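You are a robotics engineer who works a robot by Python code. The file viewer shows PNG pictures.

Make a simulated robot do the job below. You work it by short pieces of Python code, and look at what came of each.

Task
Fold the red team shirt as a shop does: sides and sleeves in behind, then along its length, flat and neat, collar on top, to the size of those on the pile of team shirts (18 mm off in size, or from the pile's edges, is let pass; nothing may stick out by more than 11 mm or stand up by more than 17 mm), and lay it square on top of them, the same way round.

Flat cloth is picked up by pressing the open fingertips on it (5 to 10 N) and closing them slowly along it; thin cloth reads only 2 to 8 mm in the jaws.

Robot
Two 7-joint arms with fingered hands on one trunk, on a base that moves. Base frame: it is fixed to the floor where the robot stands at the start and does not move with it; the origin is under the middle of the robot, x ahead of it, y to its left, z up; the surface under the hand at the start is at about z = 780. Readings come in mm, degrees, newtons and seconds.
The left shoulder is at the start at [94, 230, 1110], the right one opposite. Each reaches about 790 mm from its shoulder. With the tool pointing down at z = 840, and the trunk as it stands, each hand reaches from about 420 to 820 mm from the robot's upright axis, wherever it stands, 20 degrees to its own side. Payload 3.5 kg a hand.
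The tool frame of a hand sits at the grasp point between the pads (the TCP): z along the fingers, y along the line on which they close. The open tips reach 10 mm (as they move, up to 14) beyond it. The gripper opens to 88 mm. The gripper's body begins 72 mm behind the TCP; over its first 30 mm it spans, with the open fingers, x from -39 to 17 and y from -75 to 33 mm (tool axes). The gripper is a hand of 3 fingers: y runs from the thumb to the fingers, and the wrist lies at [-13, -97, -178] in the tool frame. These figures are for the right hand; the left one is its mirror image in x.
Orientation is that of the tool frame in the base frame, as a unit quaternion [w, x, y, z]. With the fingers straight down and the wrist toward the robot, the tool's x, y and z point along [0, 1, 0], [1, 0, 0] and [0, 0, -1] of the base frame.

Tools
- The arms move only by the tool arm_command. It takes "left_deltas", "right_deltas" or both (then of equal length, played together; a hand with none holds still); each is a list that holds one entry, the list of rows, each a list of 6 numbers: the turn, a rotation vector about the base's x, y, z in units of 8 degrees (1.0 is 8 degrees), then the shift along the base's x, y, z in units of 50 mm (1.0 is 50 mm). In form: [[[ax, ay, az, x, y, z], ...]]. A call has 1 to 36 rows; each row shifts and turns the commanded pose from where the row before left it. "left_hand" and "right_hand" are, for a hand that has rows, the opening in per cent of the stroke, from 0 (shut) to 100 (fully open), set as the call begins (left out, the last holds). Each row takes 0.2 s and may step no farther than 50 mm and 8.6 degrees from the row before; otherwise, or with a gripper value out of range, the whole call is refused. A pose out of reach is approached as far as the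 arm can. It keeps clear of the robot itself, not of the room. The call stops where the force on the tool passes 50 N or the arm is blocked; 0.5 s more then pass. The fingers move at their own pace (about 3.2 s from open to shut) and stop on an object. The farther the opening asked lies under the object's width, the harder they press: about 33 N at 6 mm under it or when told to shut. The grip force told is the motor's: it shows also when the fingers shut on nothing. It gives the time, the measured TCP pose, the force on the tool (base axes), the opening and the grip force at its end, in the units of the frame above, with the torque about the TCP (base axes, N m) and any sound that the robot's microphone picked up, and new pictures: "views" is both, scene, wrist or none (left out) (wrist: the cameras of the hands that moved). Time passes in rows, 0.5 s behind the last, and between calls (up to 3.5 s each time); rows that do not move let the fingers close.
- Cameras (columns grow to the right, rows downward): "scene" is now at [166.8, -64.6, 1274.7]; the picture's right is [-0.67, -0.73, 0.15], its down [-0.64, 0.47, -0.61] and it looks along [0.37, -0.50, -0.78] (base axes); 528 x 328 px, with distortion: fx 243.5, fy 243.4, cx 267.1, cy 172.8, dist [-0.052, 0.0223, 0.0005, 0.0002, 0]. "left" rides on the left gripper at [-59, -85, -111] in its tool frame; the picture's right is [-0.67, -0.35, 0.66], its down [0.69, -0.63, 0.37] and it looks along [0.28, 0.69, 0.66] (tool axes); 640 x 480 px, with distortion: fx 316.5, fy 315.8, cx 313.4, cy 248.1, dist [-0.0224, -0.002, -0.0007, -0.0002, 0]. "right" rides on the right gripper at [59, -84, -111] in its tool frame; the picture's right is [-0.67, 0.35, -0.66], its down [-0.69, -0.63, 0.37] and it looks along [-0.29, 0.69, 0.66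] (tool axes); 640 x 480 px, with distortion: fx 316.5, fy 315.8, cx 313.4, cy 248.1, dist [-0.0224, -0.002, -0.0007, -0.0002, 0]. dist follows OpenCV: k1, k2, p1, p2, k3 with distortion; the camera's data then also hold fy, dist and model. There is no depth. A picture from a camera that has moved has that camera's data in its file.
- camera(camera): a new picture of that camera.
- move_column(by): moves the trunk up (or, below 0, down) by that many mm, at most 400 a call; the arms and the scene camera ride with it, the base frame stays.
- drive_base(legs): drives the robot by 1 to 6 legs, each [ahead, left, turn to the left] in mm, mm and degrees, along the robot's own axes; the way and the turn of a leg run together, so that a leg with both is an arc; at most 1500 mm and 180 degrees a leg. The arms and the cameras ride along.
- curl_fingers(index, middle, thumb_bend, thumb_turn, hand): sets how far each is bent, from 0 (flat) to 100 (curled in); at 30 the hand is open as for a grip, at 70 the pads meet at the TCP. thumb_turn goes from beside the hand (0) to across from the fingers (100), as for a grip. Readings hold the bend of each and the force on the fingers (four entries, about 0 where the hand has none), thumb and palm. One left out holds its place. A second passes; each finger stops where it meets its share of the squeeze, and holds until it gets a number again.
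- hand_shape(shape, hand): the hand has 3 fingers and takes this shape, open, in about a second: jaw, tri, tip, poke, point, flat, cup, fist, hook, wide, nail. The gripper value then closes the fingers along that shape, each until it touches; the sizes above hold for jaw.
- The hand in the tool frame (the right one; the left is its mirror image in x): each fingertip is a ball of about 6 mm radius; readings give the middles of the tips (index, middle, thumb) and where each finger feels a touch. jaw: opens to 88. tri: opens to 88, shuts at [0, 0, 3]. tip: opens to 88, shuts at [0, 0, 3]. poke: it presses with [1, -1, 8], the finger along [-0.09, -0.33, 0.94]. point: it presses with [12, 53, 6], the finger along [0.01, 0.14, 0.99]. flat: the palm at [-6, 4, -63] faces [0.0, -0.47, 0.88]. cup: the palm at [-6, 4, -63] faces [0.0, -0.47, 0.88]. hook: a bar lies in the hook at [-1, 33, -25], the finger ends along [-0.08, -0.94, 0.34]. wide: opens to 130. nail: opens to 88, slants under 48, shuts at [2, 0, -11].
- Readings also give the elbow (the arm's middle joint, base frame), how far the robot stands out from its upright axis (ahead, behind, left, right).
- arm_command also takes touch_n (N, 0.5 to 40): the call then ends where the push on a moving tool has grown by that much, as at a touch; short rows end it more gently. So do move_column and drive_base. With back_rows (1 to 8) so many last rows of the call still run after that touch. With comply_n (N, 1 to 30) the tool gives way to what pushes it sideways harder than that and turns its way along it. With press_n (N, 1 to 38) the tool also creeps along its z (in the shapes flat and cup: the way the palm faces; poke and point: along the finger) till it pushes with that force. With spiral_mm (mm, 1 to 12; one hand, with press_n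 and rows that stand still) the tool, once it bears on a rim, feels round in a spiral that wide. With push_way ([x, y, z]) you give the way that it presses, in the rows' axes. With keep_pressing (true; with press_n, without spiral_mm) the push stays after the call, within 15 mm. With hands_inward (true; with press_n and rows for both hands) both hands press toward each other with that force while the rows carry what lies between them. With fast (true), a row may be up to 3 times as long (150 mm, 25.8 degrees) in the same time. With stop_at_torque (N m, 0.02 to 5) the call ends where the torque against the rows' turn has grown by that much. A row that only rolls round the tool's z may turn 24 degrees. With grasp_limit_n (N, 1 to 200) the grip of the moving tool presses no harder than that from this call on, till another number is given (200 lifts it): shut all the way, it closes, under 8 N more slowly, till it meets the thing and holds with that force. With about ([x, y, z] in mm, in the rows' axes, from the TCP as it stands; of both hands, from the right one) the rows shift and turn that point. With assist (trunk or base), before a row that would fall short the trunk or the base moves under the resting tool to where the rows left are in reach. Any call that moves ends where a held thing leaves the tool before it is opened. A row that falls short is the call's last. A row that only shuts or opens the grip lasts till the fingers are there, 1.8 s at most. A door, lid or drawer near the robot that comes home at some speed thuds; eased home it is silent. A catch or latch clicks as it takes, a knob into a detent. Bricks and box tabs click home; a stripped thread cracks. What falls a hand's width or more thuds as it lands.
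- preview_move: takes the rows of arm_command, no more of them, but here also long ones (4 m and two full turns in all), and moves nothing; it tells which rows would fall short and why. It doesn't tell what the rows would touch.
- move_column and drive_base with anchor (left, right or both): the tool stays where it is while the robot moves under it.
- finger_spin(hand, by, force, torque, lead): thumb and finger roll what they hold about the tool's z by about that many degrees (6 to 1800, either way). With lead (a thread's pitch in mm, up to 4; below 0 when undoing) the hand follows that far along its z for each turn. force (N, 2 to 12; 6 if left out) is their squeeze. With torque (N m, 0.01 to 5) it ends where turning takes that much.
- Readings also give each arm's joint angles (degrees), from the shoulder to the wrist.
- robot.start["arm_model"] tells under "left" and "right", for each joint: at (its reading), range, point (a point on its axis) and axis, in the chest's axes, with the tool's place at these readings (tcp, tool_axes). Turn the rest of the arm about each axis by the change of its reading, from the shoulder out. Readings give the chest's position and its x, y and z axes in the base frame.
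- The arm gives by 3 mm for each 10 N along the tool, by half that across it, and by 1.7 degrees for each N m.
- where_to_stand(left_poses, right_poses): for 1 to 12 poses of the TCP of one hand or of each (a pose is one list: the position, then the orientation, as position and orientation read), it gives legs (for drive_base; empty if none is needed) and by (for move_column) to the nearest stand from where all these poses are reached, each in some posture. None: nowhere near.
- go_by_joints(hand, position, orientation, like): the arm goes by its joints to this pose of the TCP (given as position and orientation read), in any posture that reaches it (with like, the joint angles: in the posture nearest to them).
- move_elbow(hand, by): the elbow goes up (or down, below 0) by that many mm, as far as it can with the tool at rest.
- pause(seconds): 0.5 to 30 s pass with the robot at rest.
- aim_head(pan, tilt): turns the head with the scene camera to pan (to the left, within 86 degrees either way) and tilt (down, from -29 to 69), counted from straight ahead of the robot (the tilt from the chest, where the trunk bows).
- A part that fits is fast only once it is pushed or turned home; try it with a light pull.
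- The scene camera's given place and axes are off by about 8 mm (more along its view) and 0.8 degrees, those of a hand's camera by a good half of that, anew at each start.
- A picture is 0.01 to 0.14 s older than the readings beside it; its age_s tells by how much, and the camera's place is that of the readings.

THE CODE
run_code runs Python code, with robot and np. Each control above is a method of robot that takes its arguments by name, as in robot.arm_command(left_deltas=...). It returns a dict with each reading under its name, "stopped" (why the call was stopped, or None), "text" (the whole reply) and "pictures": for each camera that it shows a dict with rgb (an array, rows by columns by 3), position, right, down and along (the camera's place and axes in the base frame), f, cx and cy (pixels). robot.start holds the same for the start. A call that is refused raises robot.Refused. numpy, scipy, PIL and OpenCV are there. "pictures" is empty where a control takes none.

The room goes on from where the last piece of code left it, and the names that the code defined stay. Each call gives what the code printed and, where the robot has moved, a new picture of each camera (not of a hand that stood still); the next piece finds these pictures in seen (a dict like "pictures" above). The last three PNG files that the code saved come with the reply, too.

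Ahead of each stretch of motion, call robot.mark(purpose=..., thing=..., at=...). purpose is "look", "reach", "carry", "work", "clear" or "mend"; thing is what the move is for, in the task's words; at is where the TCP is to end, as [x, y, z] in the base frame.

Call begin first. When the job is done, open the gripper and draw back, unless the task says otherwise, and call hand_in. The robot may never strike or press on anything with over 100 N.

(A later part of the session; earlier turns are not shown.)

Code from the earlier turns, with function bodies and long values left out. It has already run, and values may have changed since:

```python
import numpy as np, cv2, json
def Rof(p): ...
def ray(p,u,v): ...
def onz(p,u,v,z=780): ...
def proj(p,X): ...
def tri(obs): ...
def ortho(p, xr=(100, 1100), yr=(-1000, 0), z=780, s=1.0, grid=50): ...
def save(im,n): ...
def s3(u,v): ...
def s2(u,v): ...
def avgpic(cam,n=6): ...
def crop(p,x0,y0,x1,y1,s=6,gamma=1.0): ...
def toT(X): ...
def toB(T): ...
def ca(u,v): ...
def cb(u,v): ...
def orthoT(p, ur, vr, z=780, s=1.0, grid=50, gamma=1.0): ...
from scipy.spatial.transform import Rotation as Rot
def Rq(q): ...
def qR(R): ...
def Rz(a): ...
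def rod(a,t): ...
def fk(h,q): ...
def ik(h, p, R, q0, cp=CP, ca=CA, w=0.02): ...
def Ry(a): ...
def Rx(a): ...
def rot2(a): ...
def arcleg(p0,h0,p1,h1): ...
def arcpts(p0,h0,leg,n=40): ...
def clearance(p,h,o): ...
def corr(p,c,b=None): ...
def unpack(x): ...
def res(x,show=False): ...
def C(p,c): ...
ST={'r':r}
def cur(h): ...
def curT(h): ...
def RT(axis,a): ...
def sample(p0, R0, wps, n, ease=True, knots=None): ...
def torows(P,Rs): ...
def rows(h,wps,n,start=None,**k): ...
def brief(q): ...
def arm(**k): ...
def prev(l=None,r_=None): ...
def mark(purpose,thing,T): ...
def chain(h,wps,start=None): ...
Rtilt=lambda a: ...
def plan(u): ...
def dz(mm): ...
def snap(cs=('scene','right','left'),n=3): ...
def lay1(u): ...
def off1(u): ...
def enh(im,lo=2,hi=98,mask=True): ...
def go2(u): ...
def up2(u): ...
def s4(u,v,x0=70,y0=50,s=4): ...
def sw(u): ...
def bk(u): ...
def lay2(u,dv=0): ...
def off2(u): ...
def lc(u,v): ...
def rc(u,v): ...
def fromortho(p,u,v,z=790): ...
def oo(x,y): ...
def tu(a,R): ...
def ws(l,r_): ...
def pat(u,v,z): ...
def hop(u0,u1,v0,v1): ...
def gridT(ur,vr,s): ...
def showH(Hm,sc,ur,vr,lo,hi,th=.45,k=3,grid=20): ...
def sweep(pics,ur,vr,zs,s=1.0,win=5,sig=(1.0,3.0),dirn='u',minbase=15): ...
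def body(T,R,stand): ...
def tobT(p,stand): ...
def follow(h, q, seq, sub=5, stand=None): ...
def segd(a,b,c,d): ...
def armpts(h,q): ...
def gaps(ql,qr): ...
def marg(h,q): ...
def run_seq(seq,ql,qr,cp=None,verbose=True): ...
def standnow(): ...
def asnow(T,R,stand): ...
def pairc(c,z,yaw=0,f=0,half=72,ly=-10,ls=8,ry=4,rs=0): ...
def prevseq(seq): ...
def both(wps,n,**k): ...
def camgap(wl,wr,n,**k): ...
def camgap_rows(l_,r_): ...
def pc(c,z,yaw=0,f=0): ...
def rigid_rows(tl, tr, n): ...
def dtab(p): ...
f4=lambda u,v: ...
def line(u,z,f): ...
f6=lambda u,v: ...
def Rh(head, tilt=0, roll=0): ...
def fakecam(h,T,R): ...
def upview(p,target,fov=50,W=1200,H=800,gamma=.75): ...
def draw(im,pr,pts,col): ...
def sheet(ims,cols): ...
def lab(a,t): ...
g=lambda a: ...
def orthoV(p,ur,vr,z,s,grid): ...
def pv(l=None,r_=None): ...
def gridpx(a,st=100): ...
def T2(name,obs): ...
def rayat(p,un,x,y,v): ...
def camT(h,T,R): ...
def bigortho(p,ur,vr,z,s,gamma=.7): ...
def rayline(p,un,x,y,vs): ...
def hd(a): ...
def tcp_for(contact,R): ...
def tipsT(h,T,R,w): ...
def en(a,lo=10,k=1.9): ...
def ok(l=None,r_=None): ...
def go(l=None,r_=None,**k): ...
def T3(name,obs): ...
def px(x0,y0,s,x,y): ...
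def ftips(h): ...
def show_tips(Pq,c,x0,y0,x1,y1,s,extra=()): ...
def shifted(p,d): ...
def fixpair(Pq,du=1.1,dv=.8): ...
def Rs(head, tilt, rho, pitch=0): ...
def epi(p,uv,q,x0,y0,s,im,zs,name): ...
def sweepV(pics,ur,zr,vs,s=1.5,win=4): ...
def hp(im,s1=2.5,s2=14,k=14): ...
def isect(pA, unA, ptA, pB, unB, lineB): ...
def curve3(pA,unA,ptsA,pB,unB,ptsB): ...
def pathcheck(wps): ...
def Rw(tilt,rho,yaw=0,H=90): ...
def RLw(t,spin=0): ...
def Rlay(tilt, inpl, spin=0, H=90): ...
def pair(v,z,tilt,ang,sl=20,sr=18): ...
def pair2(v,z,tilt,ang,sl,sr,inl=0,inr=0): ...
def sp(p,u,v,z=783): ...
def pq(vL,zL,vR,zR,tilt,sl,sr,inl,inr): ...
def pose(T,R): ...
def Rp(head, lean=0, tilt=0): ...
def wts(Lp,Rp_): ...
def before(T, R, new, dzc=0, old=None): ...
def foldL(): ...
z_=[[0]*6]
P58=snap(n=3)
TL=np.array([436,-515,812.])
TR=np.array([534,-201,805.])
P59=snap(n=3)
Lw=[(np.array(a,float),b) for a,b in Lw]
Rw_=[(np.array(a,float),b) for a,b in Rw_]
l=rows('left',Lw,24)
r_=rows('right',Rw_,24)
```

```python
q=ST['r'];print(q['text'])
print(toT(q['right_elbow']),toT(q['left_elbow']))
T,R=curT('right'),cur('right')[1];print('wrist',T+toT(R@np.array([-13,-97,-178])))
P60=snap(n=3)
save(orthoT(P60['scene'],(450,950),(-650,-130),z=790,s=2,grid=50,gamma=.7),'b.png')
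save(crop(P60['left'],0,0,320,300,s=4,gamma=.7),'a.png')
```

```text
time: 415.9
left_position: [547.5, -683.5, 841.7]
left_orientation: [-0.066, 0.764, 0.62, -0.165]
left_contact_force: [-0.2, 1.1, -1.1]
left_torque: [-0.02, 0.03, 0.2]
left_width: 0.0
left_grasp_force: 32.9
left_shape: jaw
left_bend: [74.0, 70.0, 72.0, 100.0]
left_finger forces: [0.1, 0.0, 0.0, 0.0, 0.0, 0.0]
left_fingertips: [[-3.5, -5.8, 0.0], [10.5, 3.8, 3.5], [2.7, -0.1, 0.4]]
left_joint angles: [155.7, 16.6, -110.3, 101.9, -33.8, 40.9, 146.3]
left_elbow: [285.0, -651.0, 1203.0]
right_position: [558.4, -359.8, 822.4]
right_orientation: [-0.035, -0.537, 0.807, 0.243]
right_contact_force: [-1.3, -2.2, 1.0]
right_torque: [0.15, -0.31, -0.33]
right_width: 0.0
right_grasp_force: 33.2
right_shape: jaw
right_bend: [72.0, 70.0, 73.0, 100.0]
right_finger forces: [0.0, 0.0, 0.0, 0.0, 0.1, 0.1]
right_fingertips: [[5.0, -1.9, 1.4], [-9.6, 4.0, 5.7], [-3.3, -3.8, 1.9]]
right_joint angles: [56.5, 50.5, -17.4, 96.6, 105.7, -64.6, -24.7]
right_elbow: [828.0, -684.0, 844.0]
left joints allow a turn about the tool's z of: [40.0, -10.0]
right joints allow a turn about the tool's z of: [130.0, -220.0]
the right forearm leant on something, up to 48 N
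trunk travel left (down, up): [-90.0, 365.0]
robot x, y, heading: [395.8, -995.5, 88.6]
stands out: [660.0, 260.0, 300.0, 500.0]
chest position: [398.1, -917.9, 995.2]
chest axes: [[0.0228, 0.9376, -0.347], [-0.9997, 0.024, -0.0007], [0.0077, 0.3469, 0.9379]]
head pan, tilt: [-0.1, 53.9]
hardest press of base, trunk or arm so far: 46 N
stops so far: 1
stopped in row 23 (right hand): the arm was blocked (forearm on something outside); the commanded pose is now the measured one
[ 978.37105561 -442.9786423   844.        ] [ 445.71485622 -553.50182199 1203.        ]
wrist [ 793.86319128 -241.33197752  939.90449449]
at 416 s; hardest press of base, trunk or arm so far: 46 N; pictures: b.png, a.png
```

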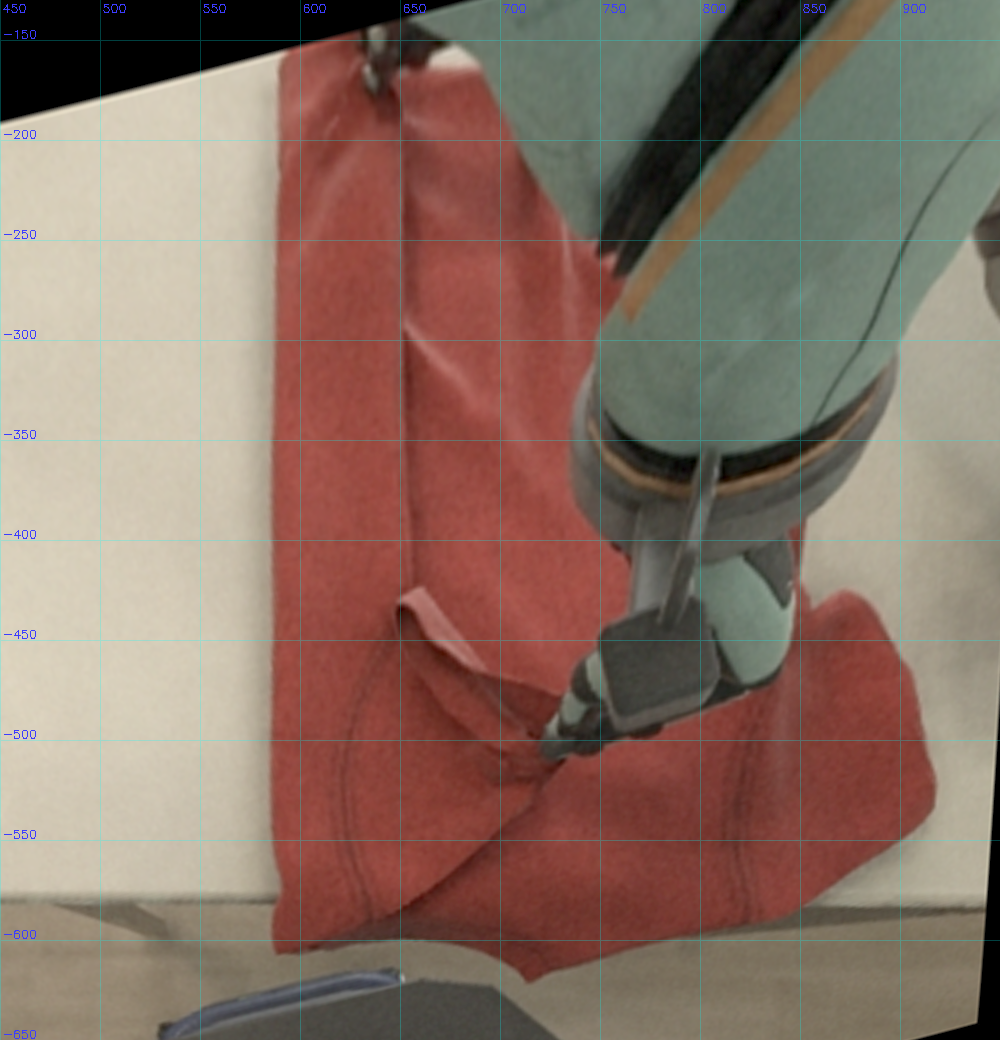

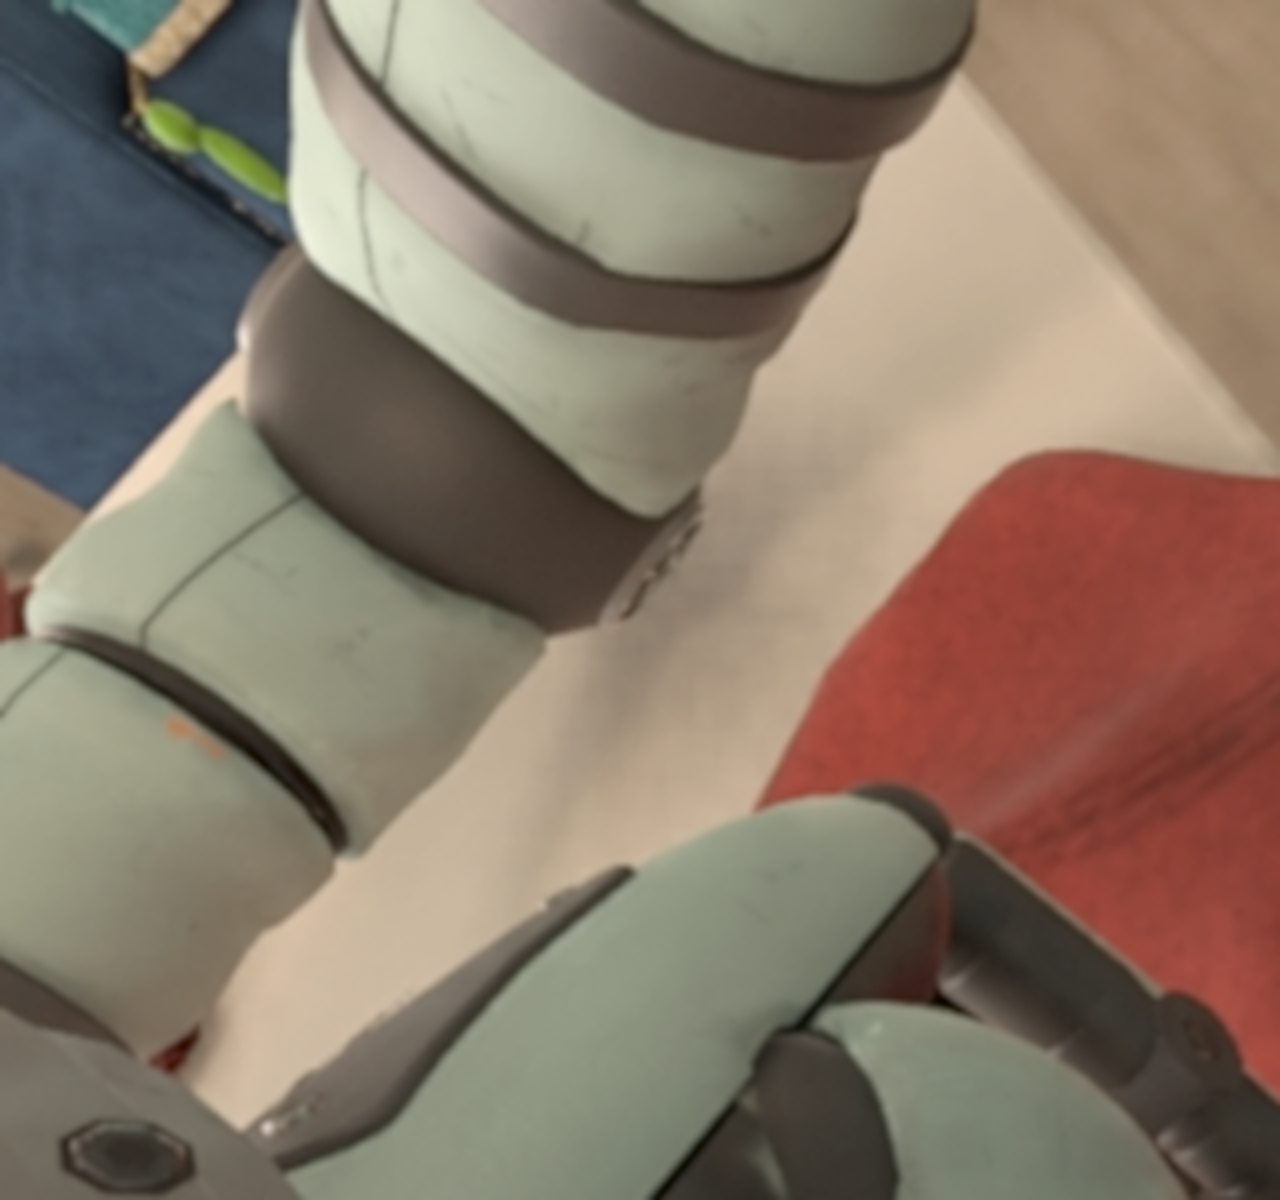

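```python
mark('mend','red team shirt',curT('right'))
q=robot.move_elbow(hand='right',by=220);ST['r']=q;brief(q)
def elb(): 
    q=ST['r'];print('elbows L',toT(q['left_elbow']).round(),'R',toT(q['right_elbow']).round())
elb()
am=robot.start['arm_model']['right']
print({k:v for k,v in am.items()})
```

```text
t 417.9 stopped None {'right hand out of reach, approached as far as the arm can': 'row 1', 'the right forearm leant on something, up to 11 N': '', 'hardest press of base, trunk or arm so far': '46 N', 'stops so far': 1}
left T [ 709.  -515.6  841.9] zT [-0.3  -0.19 -0.94] yT [ 0.95  0.03 -0.31] F_T [-0.5  0.3 -0.2] w 0.0 g 33.1 ff [0.0, 0.0, 0.1, 0.0, 0.0, 0.0] q [ 156.   17. -110.  102.  -34.   41.  146.]
right T [ 634.2 -199.5  822. ] zT [-0.4   0.26 -0.88] yT [-0.9   0.07  0.43] F_T [ 0.4 -2.6  2.4] w 0.0 g 33.1 ff [0.0, 0.0, 0.0, 0.1, 0.1, 0.1] q [100.  76. -90.  98. 161. -20. -75.]
elbows L [ 446. -554. 1204.] R [1006. -418. 1031.]
{'at': [93.69, 134.16, -56.31, 130.17, 133.07, -79.38, 49.37], 'range': [[-66.0, 170.0], [-23.0, 147.0], [-147.0, 147.0], [2.0, 144.0], [-164.0, 164.0], [-164.0, 164.0], [-172.0, 172.0]], 'point': [[36.8, -171.2, 1.0], [56.6, -232.3, 21.4], [15.6, -310.0, 42.7], [-59.7, -496.4, 112.2], [19.3, -480.8, 164.5], [180.5, -400.0, 237.1], [222.3, -400.1, 201.4]], 'axis': [[-0.0011, -0.9549, 0.2971], [0.0668, -0.2965, -0.9527], [-0.4535, -0.8595, 0.2357], [-0.5485, 0.4776, 0.6863], [0.8293, 0.4153, 0.3738], [0.8065, -0.5644, 0.1758], [0.7611, -0.0007, -0.6487]], 'slides': [False, False, False, False, False, False, False], 'tcp': [313.7, -387.5, 84.6], 'tool_axes': [[0.0008, 1.0, -0.0001], [0.9761, -0.0007, 0.2174], [0.2174, -0.0003, -0.9761]]}
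at 418 s; hardest press of base, trunk or arm so far: 46 N; pictures: scene
```

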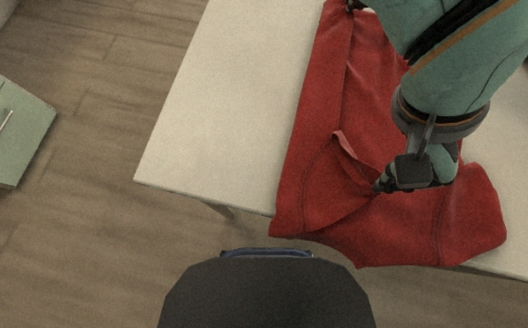

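```python
AM=robot.start['arm_model']
def fk(h,qd):
    m=AM[h];R=np.eye(3);t=np.zeros(3);pts=[];axs=[]
    for i in range(7):
        p=R@np.array(m['point'][i])+t;a=R@np.array(m['axis'][i]);a/=np.linalg.norm(a);pts.append(p);axs.append(a)
        Ri=Rot.from_rotvec(a*np.radians(qd[i]-m['at'][i])).as_matrix()
        R=Ri@R;t=Ri@(t-p)+p
    return R@np.array(m['tcp'])+t,R@np.array(m['tool_axes']).T,np.array(pts),np.array(axs)
def chest():
    q=ST['r'];return np.array(q['chest position']),np.array(q['chest axes']).T
def chk(h):
    c,A=chest();p,R,pts,ax=fk(h,ST['r'][h+'_joint angles']);print(h,(c+A@p-cur(h)[0]).round(1),np.degrees(Rot.from_matrix((A@R).T@cur(h)[1]).magnitude()).round(1),(c+A@pts[3]-np.array(ST['r'][h+'_elbow'])).round())
chk('left');chk('right')
def track(h,rws,q0=None,w=None):
    c,A=chest();qd=np.array(ST['r'][h+'_joint angles'] if q0 is None else q0,float);rg=np.array(AM[h]['range'])
    p,R,pts,ax=fk(h,qd);out=[];w=np.ones(7) if w is None else w
    for rw in rws:
        for k in range(2):
            p=p+A.T@np.array(rw[3:])*25;R=Rot.from_rotvec(A.T@np.radians(np.array(rw[:3])*4)).as_matrix()@R
            for it in range(4):
                pc,Rc,pts,ax=fk(h,qd)
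                e=np.r_[(p-pc)/200,Rot.from_matrix(R@Rc.T).as_rotvec()]
                J=np.vstack([np.cross(ax,pc-pts).T/200,ax.T])*w
                qd=np.clip(qd+np.degrees(w*(J.T@np.linalg.solve(J@J.T+1e-4*np.eye(6),e))),rg[:,0],rg[:,1])
        out.append((qd.copy(),np.array([toT(c+A@x) for x in fk(h,qd)[2]])))
    return out
o=track('right',r_[:22],q0=[81,39,-40,85,90,-81,5])
print(o[0][1][3].round(),o[-1][0].round(),o[-1][1][3].round())
o=track('left',l[:22],q0=[146,74,-135,134,-42,31,103])
print(o[-1][0].round(),o[-1][1][3].round())
```

```text
left [-1.6 -2.3  2.8] 0.3 [-1.  2. -1.]
right [-2.1 -2.2  3.8] 0.3 [-0.  2. -0.]
[ 870. -381.  899.] [ 55.  49. -16.  96. 106. -64. -26.] [ 976. -444.  837.]
[ 160.   13. -115.  100.  -22.   39.  138.] [ 469. -564. 1209.]
at 418 s; hardest press of base, trunk or arm so far: 46 N; pictures: none, as the robot has not moved
```

```python
def guard(h,rws,show=True):
    o=track(h,rws);mn=1e9
    for qd,P in o:
        e,w=P[3],P[5]
        for X in(e,(e+w)/2):
            top=0
            if 280<X[0]<1390 and -665<X[1]<1500: top=779
            if 880<X[0]<1285 and -310<X[1]<55: top=860
            mn=min(mn,X[2]-top-70)
    if show: print(h,'elbow clearance',round(mn),'end elbow',o[-1][1][3].round(),'q',o[-1][0].round())
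    return mn
def go(l=None,r_=None,minc=40,**k):
    assert ok(l,r_)
    if l is not None: assert guard('left',l)>=minc
    if r_ is not None: assert guard('right',r_)>=minc
    if l is not None and r_ is not None:
        g_=camgap_rows(l,r_);assert g_.min()>=55,g_
    if l is not None:k['left_deltas']=l
    if r_ is not None:k['right_deltas']=r_
    q=arm(**k);elb();assert q['stopped'] is None and not any('out of reach' in x for x in q),'stopped';return q
TL=np.array([735,-514,810.]);TR=np.array([642,-200,808.])
l=rows('left',[(curT('left')+[16,1,-12],cur('left')[1]),(TL,cur('left')[1])],7);r_=rows('right',[(TR,Rp(170,12,18))],7)
mark('work','left sleeve and side of the red team shirt',TL)
q=go(l,r_)
P61=snap(n=3)
save(orthoT(P61['scene'],(450,950),(-650,-130),z=790,s=2,grid=50,gamma=.7),'b.png')
```

```text
left elbow clearance 244 end elbow [ 474. -543. 1180.] q [ 153.   10. -111.   97.  -34.   38.  148.]
right elbow clearance 139 end elbow [ 995. -413. 1052.] q [ 108.   75. -100.   99.  156.  -19.  -68.]
t 420.9 stopped None {"left joints allow a turn about the tool's z of": [0.0, 0.0], "right joints allow a turn about the tool's z of": [50.0, -220.0], 'hardest press of base, trunk or arm so far': '46 N', 'stops so far': 1}
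left T [ 734.9 -513.9  810.6] zT [-0.3  -0.19 -0.94] yT [ 0.95  0.03 -0.31] F_T [-0.9  1.8 -0.7] w 0.0 g 33.1 ff [0.0, 0.1, 0.1, 0.0, 0.0, 0.1] q [ 147.   12. -105.   97.  -49.   42.  157.]
right T [ 640.7 -199.8  809.2] zT [-0.31  0.25 -0.92] yT [-0.94  0.09  0.34] F_T [-0.1 -0.5  2.2] w 0.0 g 32.9 ff [0.0, 0.1, 0.0, 0.0, 0.0, 0.0] q [102.  75. -93.  98. 147. -21. -61.]
elbows L [ 457. -528. 1162.] R [1000. -416. 1040.]
at 421 s; hardest press of base, trunk or arm so far: 46 N; pictures: scene, right, left, b.png
```

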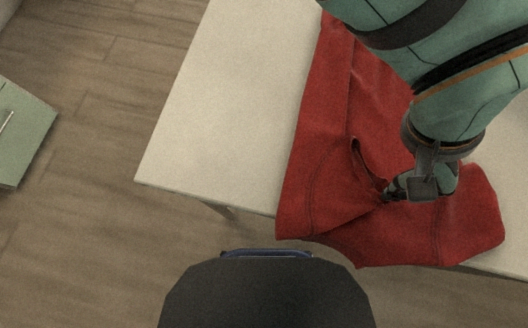

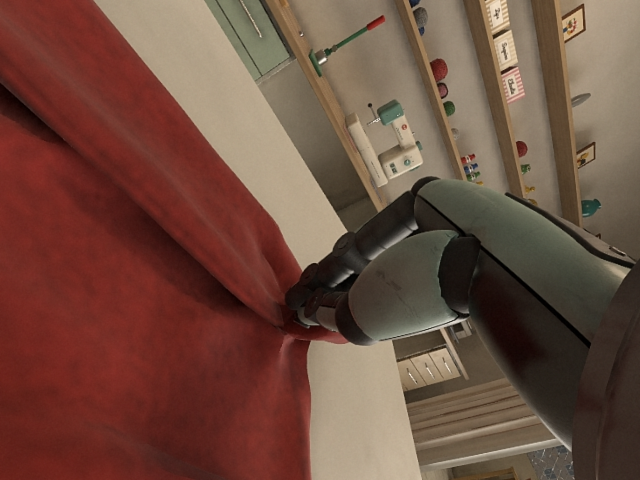

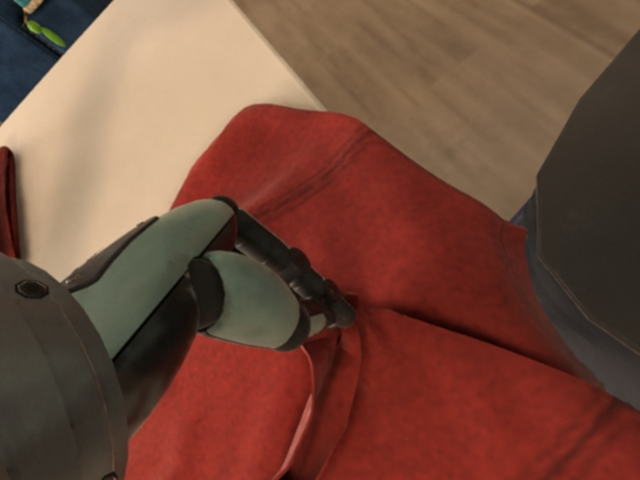

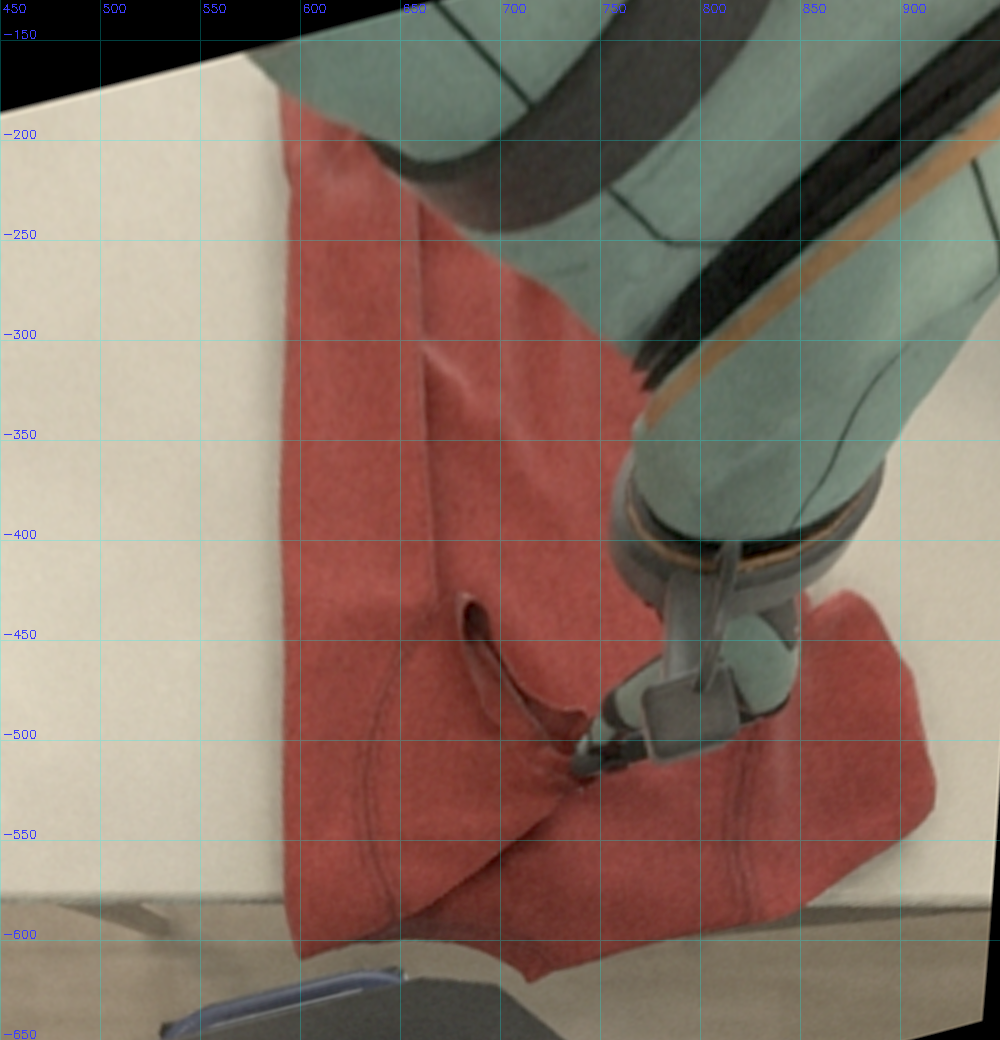

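```python
TL0,TR0=curT('left'),curT('right');RL0,RR0=cur('left')[1],cur('right')[1]
l=rows('left',[(TL0+[-6,0,3],RL0)],5)+rows('left',[(TL0+[-6,0,40],RL0)],4,start=(TL0+[-6,0,3],RL0))
r_=rows('right',[(TR0+[-4,0,3],RR0)],5)+rows('right',[(TR0+[-4,0,40],RR0)],4,start=(TR0+[-4,0,3],RR0))
mark('clear','left sleeve and side of the red team shirt',TL0+[-6,0,40])
q=go(l,r_,left_hand=36,right_hand=36)
P62=snap(n=2)
save(orthoT(P62['scene'],(450,950),(-650,-130),z=790,s=2,grid=50,gamma=.7),'b.png')
new=(722,-856,77.)
Lr=before((790,-260,890),Rp(20,15),new);Rr=before((895,-510,880),Rp(180),new)
print(Lr[0],Rr[0])
```

```text
left elbow clearance 236 end elbow [ 441. -534. 1182.] q [ 150.   16. -103.   98.  -48.   48.  155.]
right elbow clearance 143 end elbow [ 999. -418. 1063.] q [109.  76. -96.  99. 147. -23. -55.]
t 424.0 stopped None {"left joints allow a turn about the tool's z of": [30.0, -10.0], "right joints allow a turn about the tool's z of": [40.0, -220.0], 'hardest press of base, trunk or arm so far': '46 N', 'stops so far': 1}
left T [ 729.4 -513.8  850.6] zT [-0.3  -0.19 -0.94] yT [ 0.95  0.03 -0.31] F_T [-0.1  1.8 -1.9] w 31.4 g 0.1 ff [0.0, 0.0, 0.0, 0.0, 0.1, 0.0] q [ 150.   16. -103.   98.  -48.   48.  155.]
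right T [ 637.6 -199.7  848.8] zT [-0.31  0.25 -0.92] yT [-0.94  0.09  0.34] F_T [ 0.3 -0.2  2.1] w 32.5 g 0.0 ff [0.0, 0.0, 0.1, 0.1, 0.1, 0.0] q [106.  77. -91.  99. 142. -25. -50.]
elbows L [ 442. -537. 1182.] R [1003. -421. 1053.]
[ 435.07624272 -294.01318164  890.        ] [ 641.51713883 -469.81749448  880.        ]
at 424 s; hardest press of base, trunk or arm so far: 46 N; pictures: scene, right, left, b.png
```

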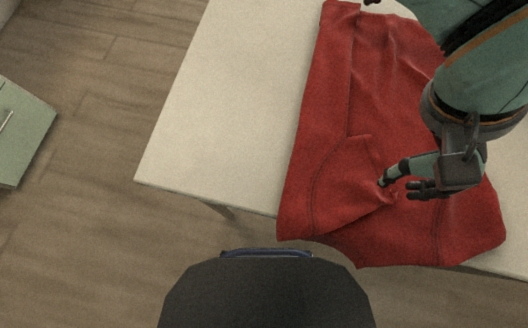

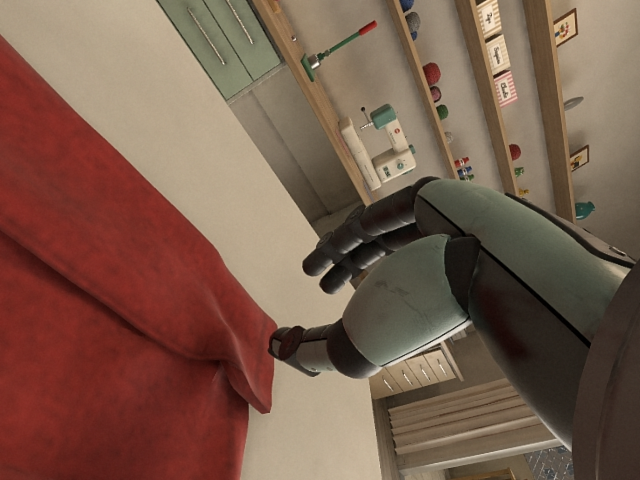

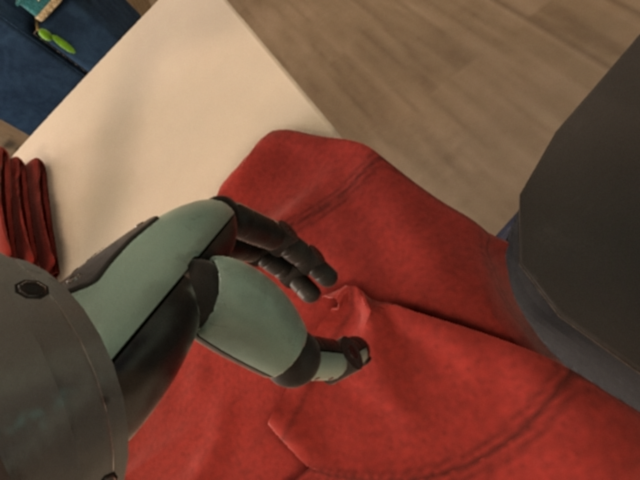

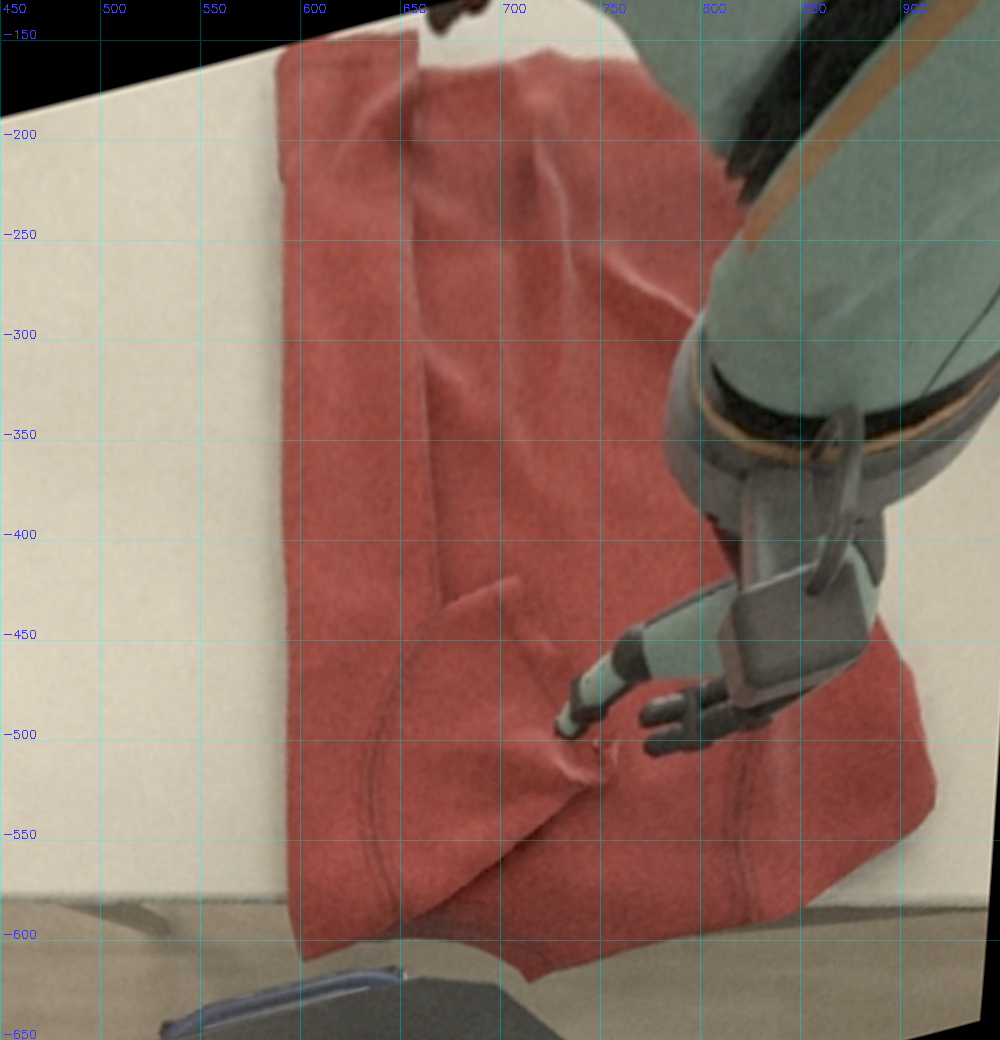

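```python
def A_(W): return [(np.array(a,float),b) for a,b in W]
def B_(W,new,dzc=0): return [before(a,b,new,dzc) for a,b in W]
Rfold=A_([((895,-510,880),Rp(180)),((898,-520,792),Rp(185)),((900,-520,812),Rp(180)),((850,-520,865),Rp(180,-3,-4)),((780,-520,895),Rp(177,-8,-10)),((715,-520,865),Rp(175,-10,-14)),((670,-520,818),Rp(175,-10,-15))])
Lfold=A_([((790,-260,890),Rp(20,15)),((848,-203,791),Rp(10,12)),((848,-203,805),Rp(10,12)),((820,-203,826),Rp(10,12,4)),((785,-203,840),Rp(10,12,10)),((750,-203,830),Rp(10,12,15)),((728,-203,810),Rp(10,12,18))])
lw=A_([((570,-490,900),Rp(20,0,0))])+B_(Lfold,new);rw=A_([((690,-270,905),Rp(185,8,5))])+B_(Rfold,new)
l=chain('left',lw);r_=chain('right',rw)
print(robot.preview_move(left_deltas=[l],right_deltas=[r_])['text'][:500])
def fine(rws,n=5): return [[x/n for x in r] for r in rws for _ in range(n)]
for h,x in(('left',l),('right',r_)):
    o=track(h,fine(x))
    for qd,P in o[4::5]: print(h,qd.round(),'elbow z',P[3][2].round())
```

```text
every row is in reach
left fingertips at the last pose, as now bent (base frame): [[291.0, -352.0, 812.0], [287.0, -339.0, 816.0], [250.0, -360.0, 800.0]]
right fingertips at the last pose, as now bent (base frame): [[257.0, -685.0, 810.0], [256.0, -672.0, 807.0], [299.0, -674.0, 822.0]]
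left [ 161.   55. -122.  133.  -55.   18.  170.] elbow z 1240.0
left [ 161.   47. -147.  109.  -50.    3.  172.] elbow z 1239.0
left [ 129.   43. -122.   83.  -56.   20.  148.] elbow z 1106.0
left [ 130.   44. -121.   83.  -56.   22.  147.] elbow z 1113.0
left [ 129.   52. -118.   89.  -55.   21.  143.] elbow z 1116.0
left [ 124.   63. -111.   94.  -54.   20.  134.] elbow z 1100.0
left [ 113.   71. -101.   98.  -50.   20.  122.] elbow z 1067.0
left [102.  74. -92.  98. -46.  21. 112.] elbow z 1036.0
right [121.  85. -94. 106. 148. -56. -37.] elbow z 1101.0
right [127.  80. -95. 135. 143. -52. -24.] elbow z 1120.0
right [ 116.   76. -100.  136.  127.  -42.  -31.] elbow z 1080.0
right [ 119.   79. -101.  138.  127.  -42.  -25.] elbow z 1093.0
right [131.  68. -97. 135. 136. -47. -11.] elbow z 1136.0
right [141.  51. -96. 124. 145. -52.   1.] elbow z 1175.0
right [143.  34. -98. 115. 143. -49.   8.] elbow z 1175.0
right [ 141.   22. -101.  108.  138.  -43.   10.] elbow z 1152.0
at 424 s; hardest press of base, trunk or arm so far: 46 N; pictures: scene
```

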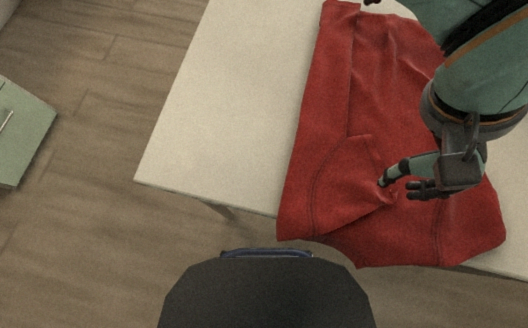

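```python
l=rows('left',lw[:2],16);r_=rows('right',rw[:2],16)
mark('reach','right sleeve and side of the red team shirt',(895,-510,880))
q=go(l,r_)
s0=standnow();leg=arcleg(np.array(s0[:2]),s0[2],new[:2],new[2]);print(leg)
q=robot.drive_base(legs=[leg]);ST['r']=q;brief(q);print(standnow());elb()
P63=snap(n=4)
print({c:toT(P63[c]['position']).round() for c in P63})
save(orthoT(P63['scene'],(500,1000),(-650,-130),z=787,s=2,grid=50,gamma=.7),'a.png')
save(np.hstack([orthoT(P63['right'],(760,960),(-620,-380),z=787,s=4,grid=20,gamma=.7),orthoT(P63['left'],(700,900),(-340,-100),z=785,s=4,grid=20,gamma=.7)]),'b.png')
```

```text
left elbow clearance 270 end elbow [ 289. -604. 1239.] q [ 161.   47. -147.  109.  -50.    3.  172.]
right elbow clearance 175 end elbow [1003. -440. 1117.] q [126.  80. -94. 135. 142. -52. -23.]
t 428.3 stopped None {"left joints allow a turn about the tool's z of": [350.0, 0.0], "right joints allow a turn about the tool's z of": [20.0, -40.0], 'hardest press of base, trunk or arm so far': '46 N', 'stops so far': 1}
left T [ 433.8 -293.8  889.6] zT [-0.11  0.23 -0.97] yT [0.69 0.72 0.09] F_T [-0.4  1.  -0.1] w 31.4 g 0.0 ff [0.0, 0.1, 0.1, 0.1, 0.1, 0.0] q [ 161.   47. -147.  109.  -44.    4.  166.]
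right T [ 641.4 -470.   879.8] zT [-0.  0. -1.] yT [-0.9  -0.45 -0.  ] F_T [ 0.8 -1.5  0.3] w 32.5 g 0.0 ff [0.0, 0.0, 0.0, 0.0, 0.0, 0.0] q [127.  80. -95. 135. 142. -51. -23.]
elbows L [ 287. -606. 1237.] R [1003. -443. 1120.]
[0.10413544147441534, -79.62309806920263, -26.799999999999997]
t 430.2 stopped None {'hardest press of base, trunk or arm so far': '46 N', 'stops so far': 1}
left T [ 788.3 -257.9  889.3] zT [ 0.    0.25 -0.97] yT [0.94 0.32 0.09] F_T [ 0.2  0.1 -0.7] w 31.4 g 0.0 ff [0.0, 0.0, 0.0, 0.1, 0.1, 0.0] q [ 161.   47. -147.  109.  -44.    4.  166.]
right T [ 893.6 -508.7  879.8] zT [ 0.  0. -1.] yT [-1.    0.01 -0.  ] F_T [-0.7 -1.   2.2] w 32.5 g 0.0 ff [0.1, 0.1, 0.0, 0.0, 0.0, 0.0] q [127.  80. -95. 135. 142. -51. -23.]
(np.float64(724.9706113980435), np.float64(-853.9963364143589), 76.7)
elbows L [ 518. -471. 1237.] R [1229. -649. 1120.]
{'scene': array([ 778., -616., 1138.]), 'right': array([ 980., -566.,  988.]), 'left': array([ 724., -372.,  983.])}
at 430 s; hardest press of base, trunk or arm so far: 46 N; pictures: scene, right, left, a.png, b.png
```

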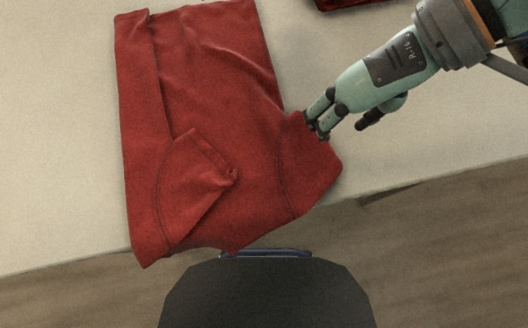

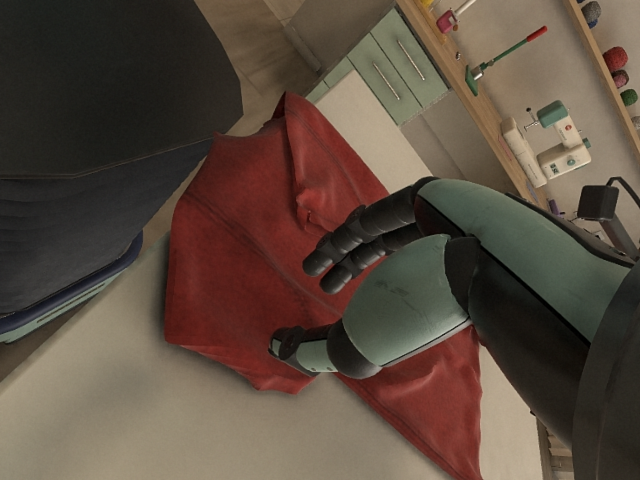

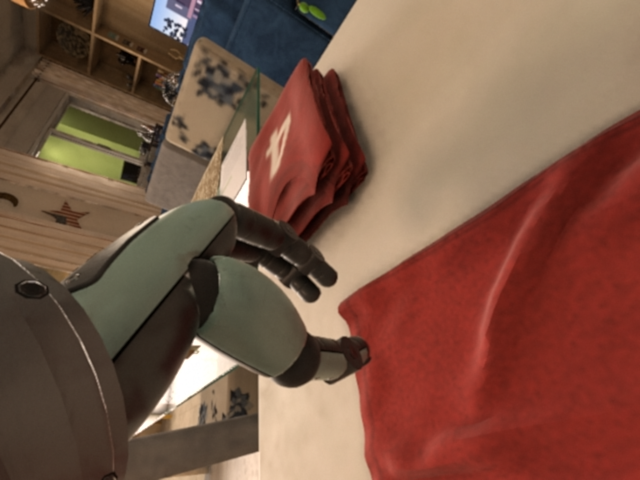

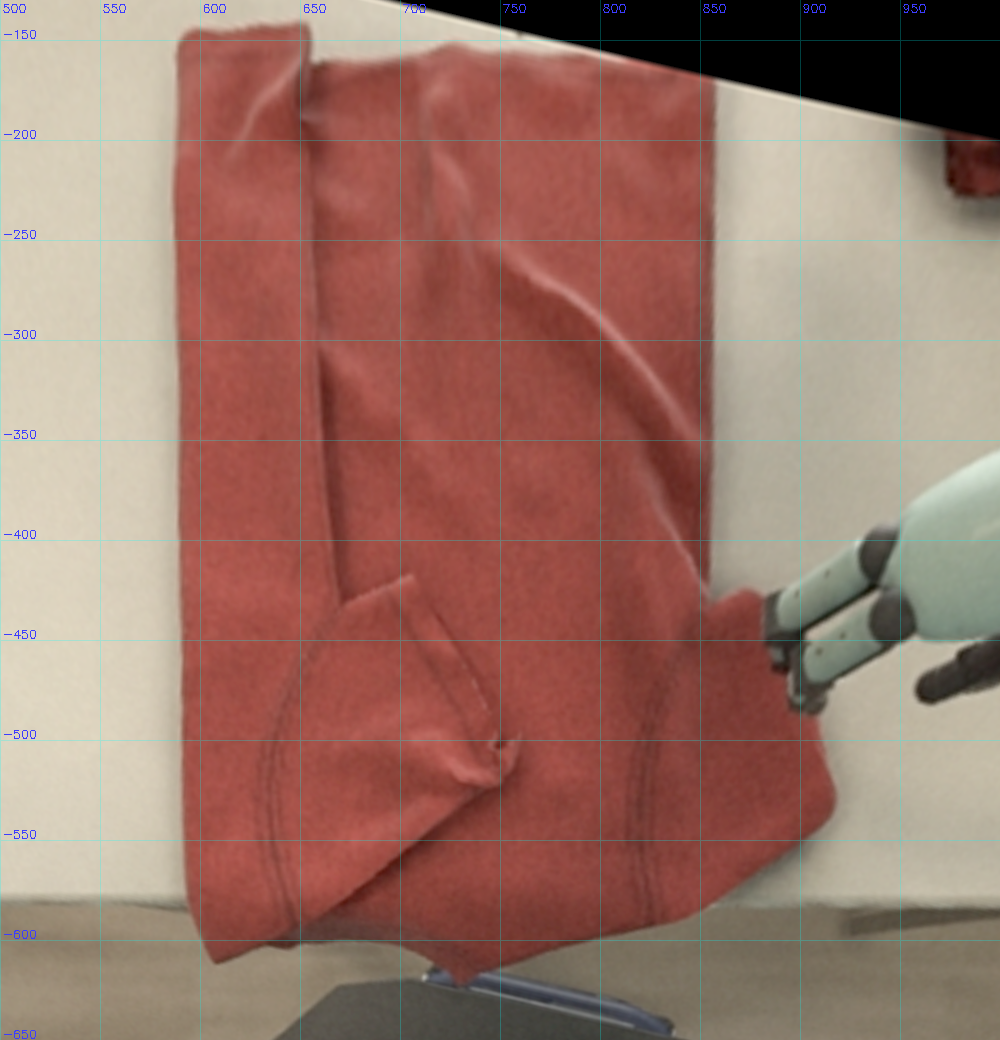

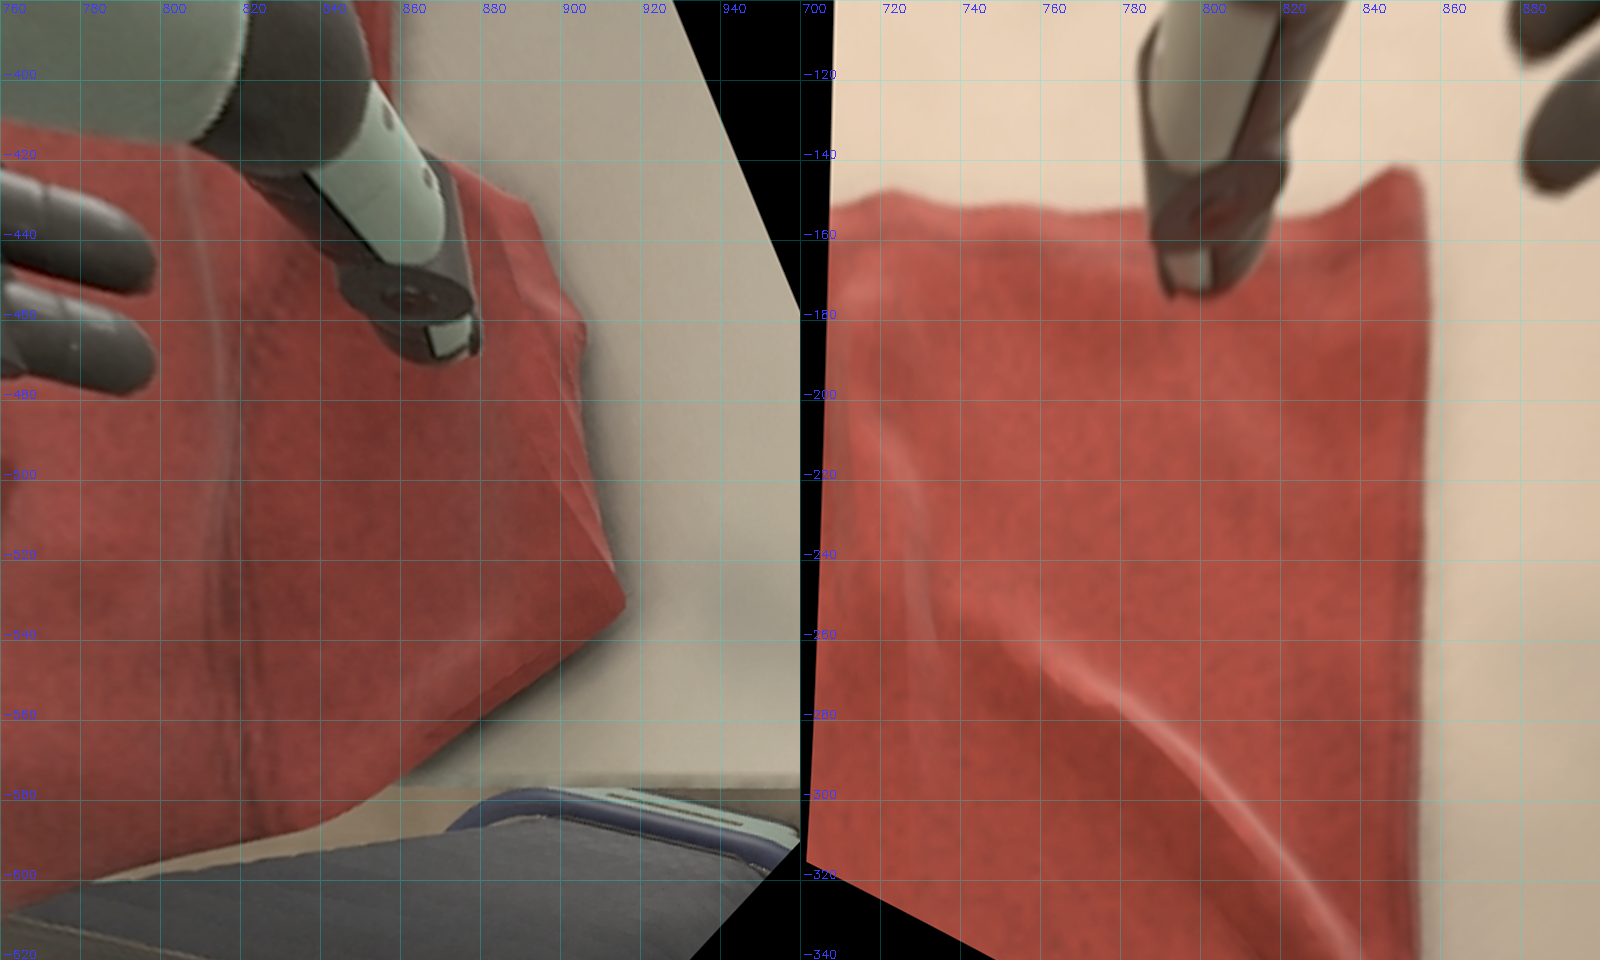

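```python
Rg_=(np.array([905,-524,800.]),Rp(183));Lg=(np.array([850,-203,800.]),Rp(10,12))
l=rows('left',[(Lg[0]+[-10,-10,40],Lg[1]),Lg],11);r_=rows('right',[(Rg_[0]+[0,0,35],Rg_[1]),Rg_],11)
mark('reach','right sleeve and side of the red team shirt',Rg_[0])
q=go(l,r_,left_hand=32,right_hand=32)
P64=snap(('left','right'),n=2)
save(np.hstack([show_tips(P64,'left',230,220,450,440,4),show_tips(P64,'right',190,220,410,440,4)]),'a.png')
```

```text
left elbow clearance 198 end elbow [ 543. -387. 1118.] q [ 131.   42. -125.   83.  -49.   19.  144.]
right elbow clearance 184 end elbow [1234. -635. 1086.] q [ 116.   79. -101.  138.  127.  -43.  -30.]
t 433.5 stopped None {"left joints allow a turn about the tool's z of": [60.0, -10.0], "right joints allow a turn about the tool's z of": [10.0, -210.0], 'hardest press of base, trunk or arm so far': '46 N', 'stops so far': 1}
left T [ 851.4 -203.3  801.2] zT [-0.    0.21 -0.98] yT [0.98 0.17 0.03] F_T [-0.2  1.5  1.5] w 28.6 g 0.1 ff [0.0, 0.1, 0.0, 0.1, 0.1, 0.0] q [ 132.   41. -125.   83.  -47.   19.  143.]
right T [ 906.5 -525.3  800.4] zT [-0.01 -0.   -1.  ] yT [-1.   -0.05  0.01] F_T [-0.2 -0.9  0.3] w 29.4 g 0.0 ff [0.0, 0.0, 0.1, 0.0, 0.0, 0.0] q [ 116.   79. -101.  138.  127.  -42.  -30.]
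elbows L [ 548. -391. 1122.] R [1238. -640. 1085.]
at 434 s; hardest press of base, trunk or arm so far: 46 N; pictures: scene, right, left, a.png
```

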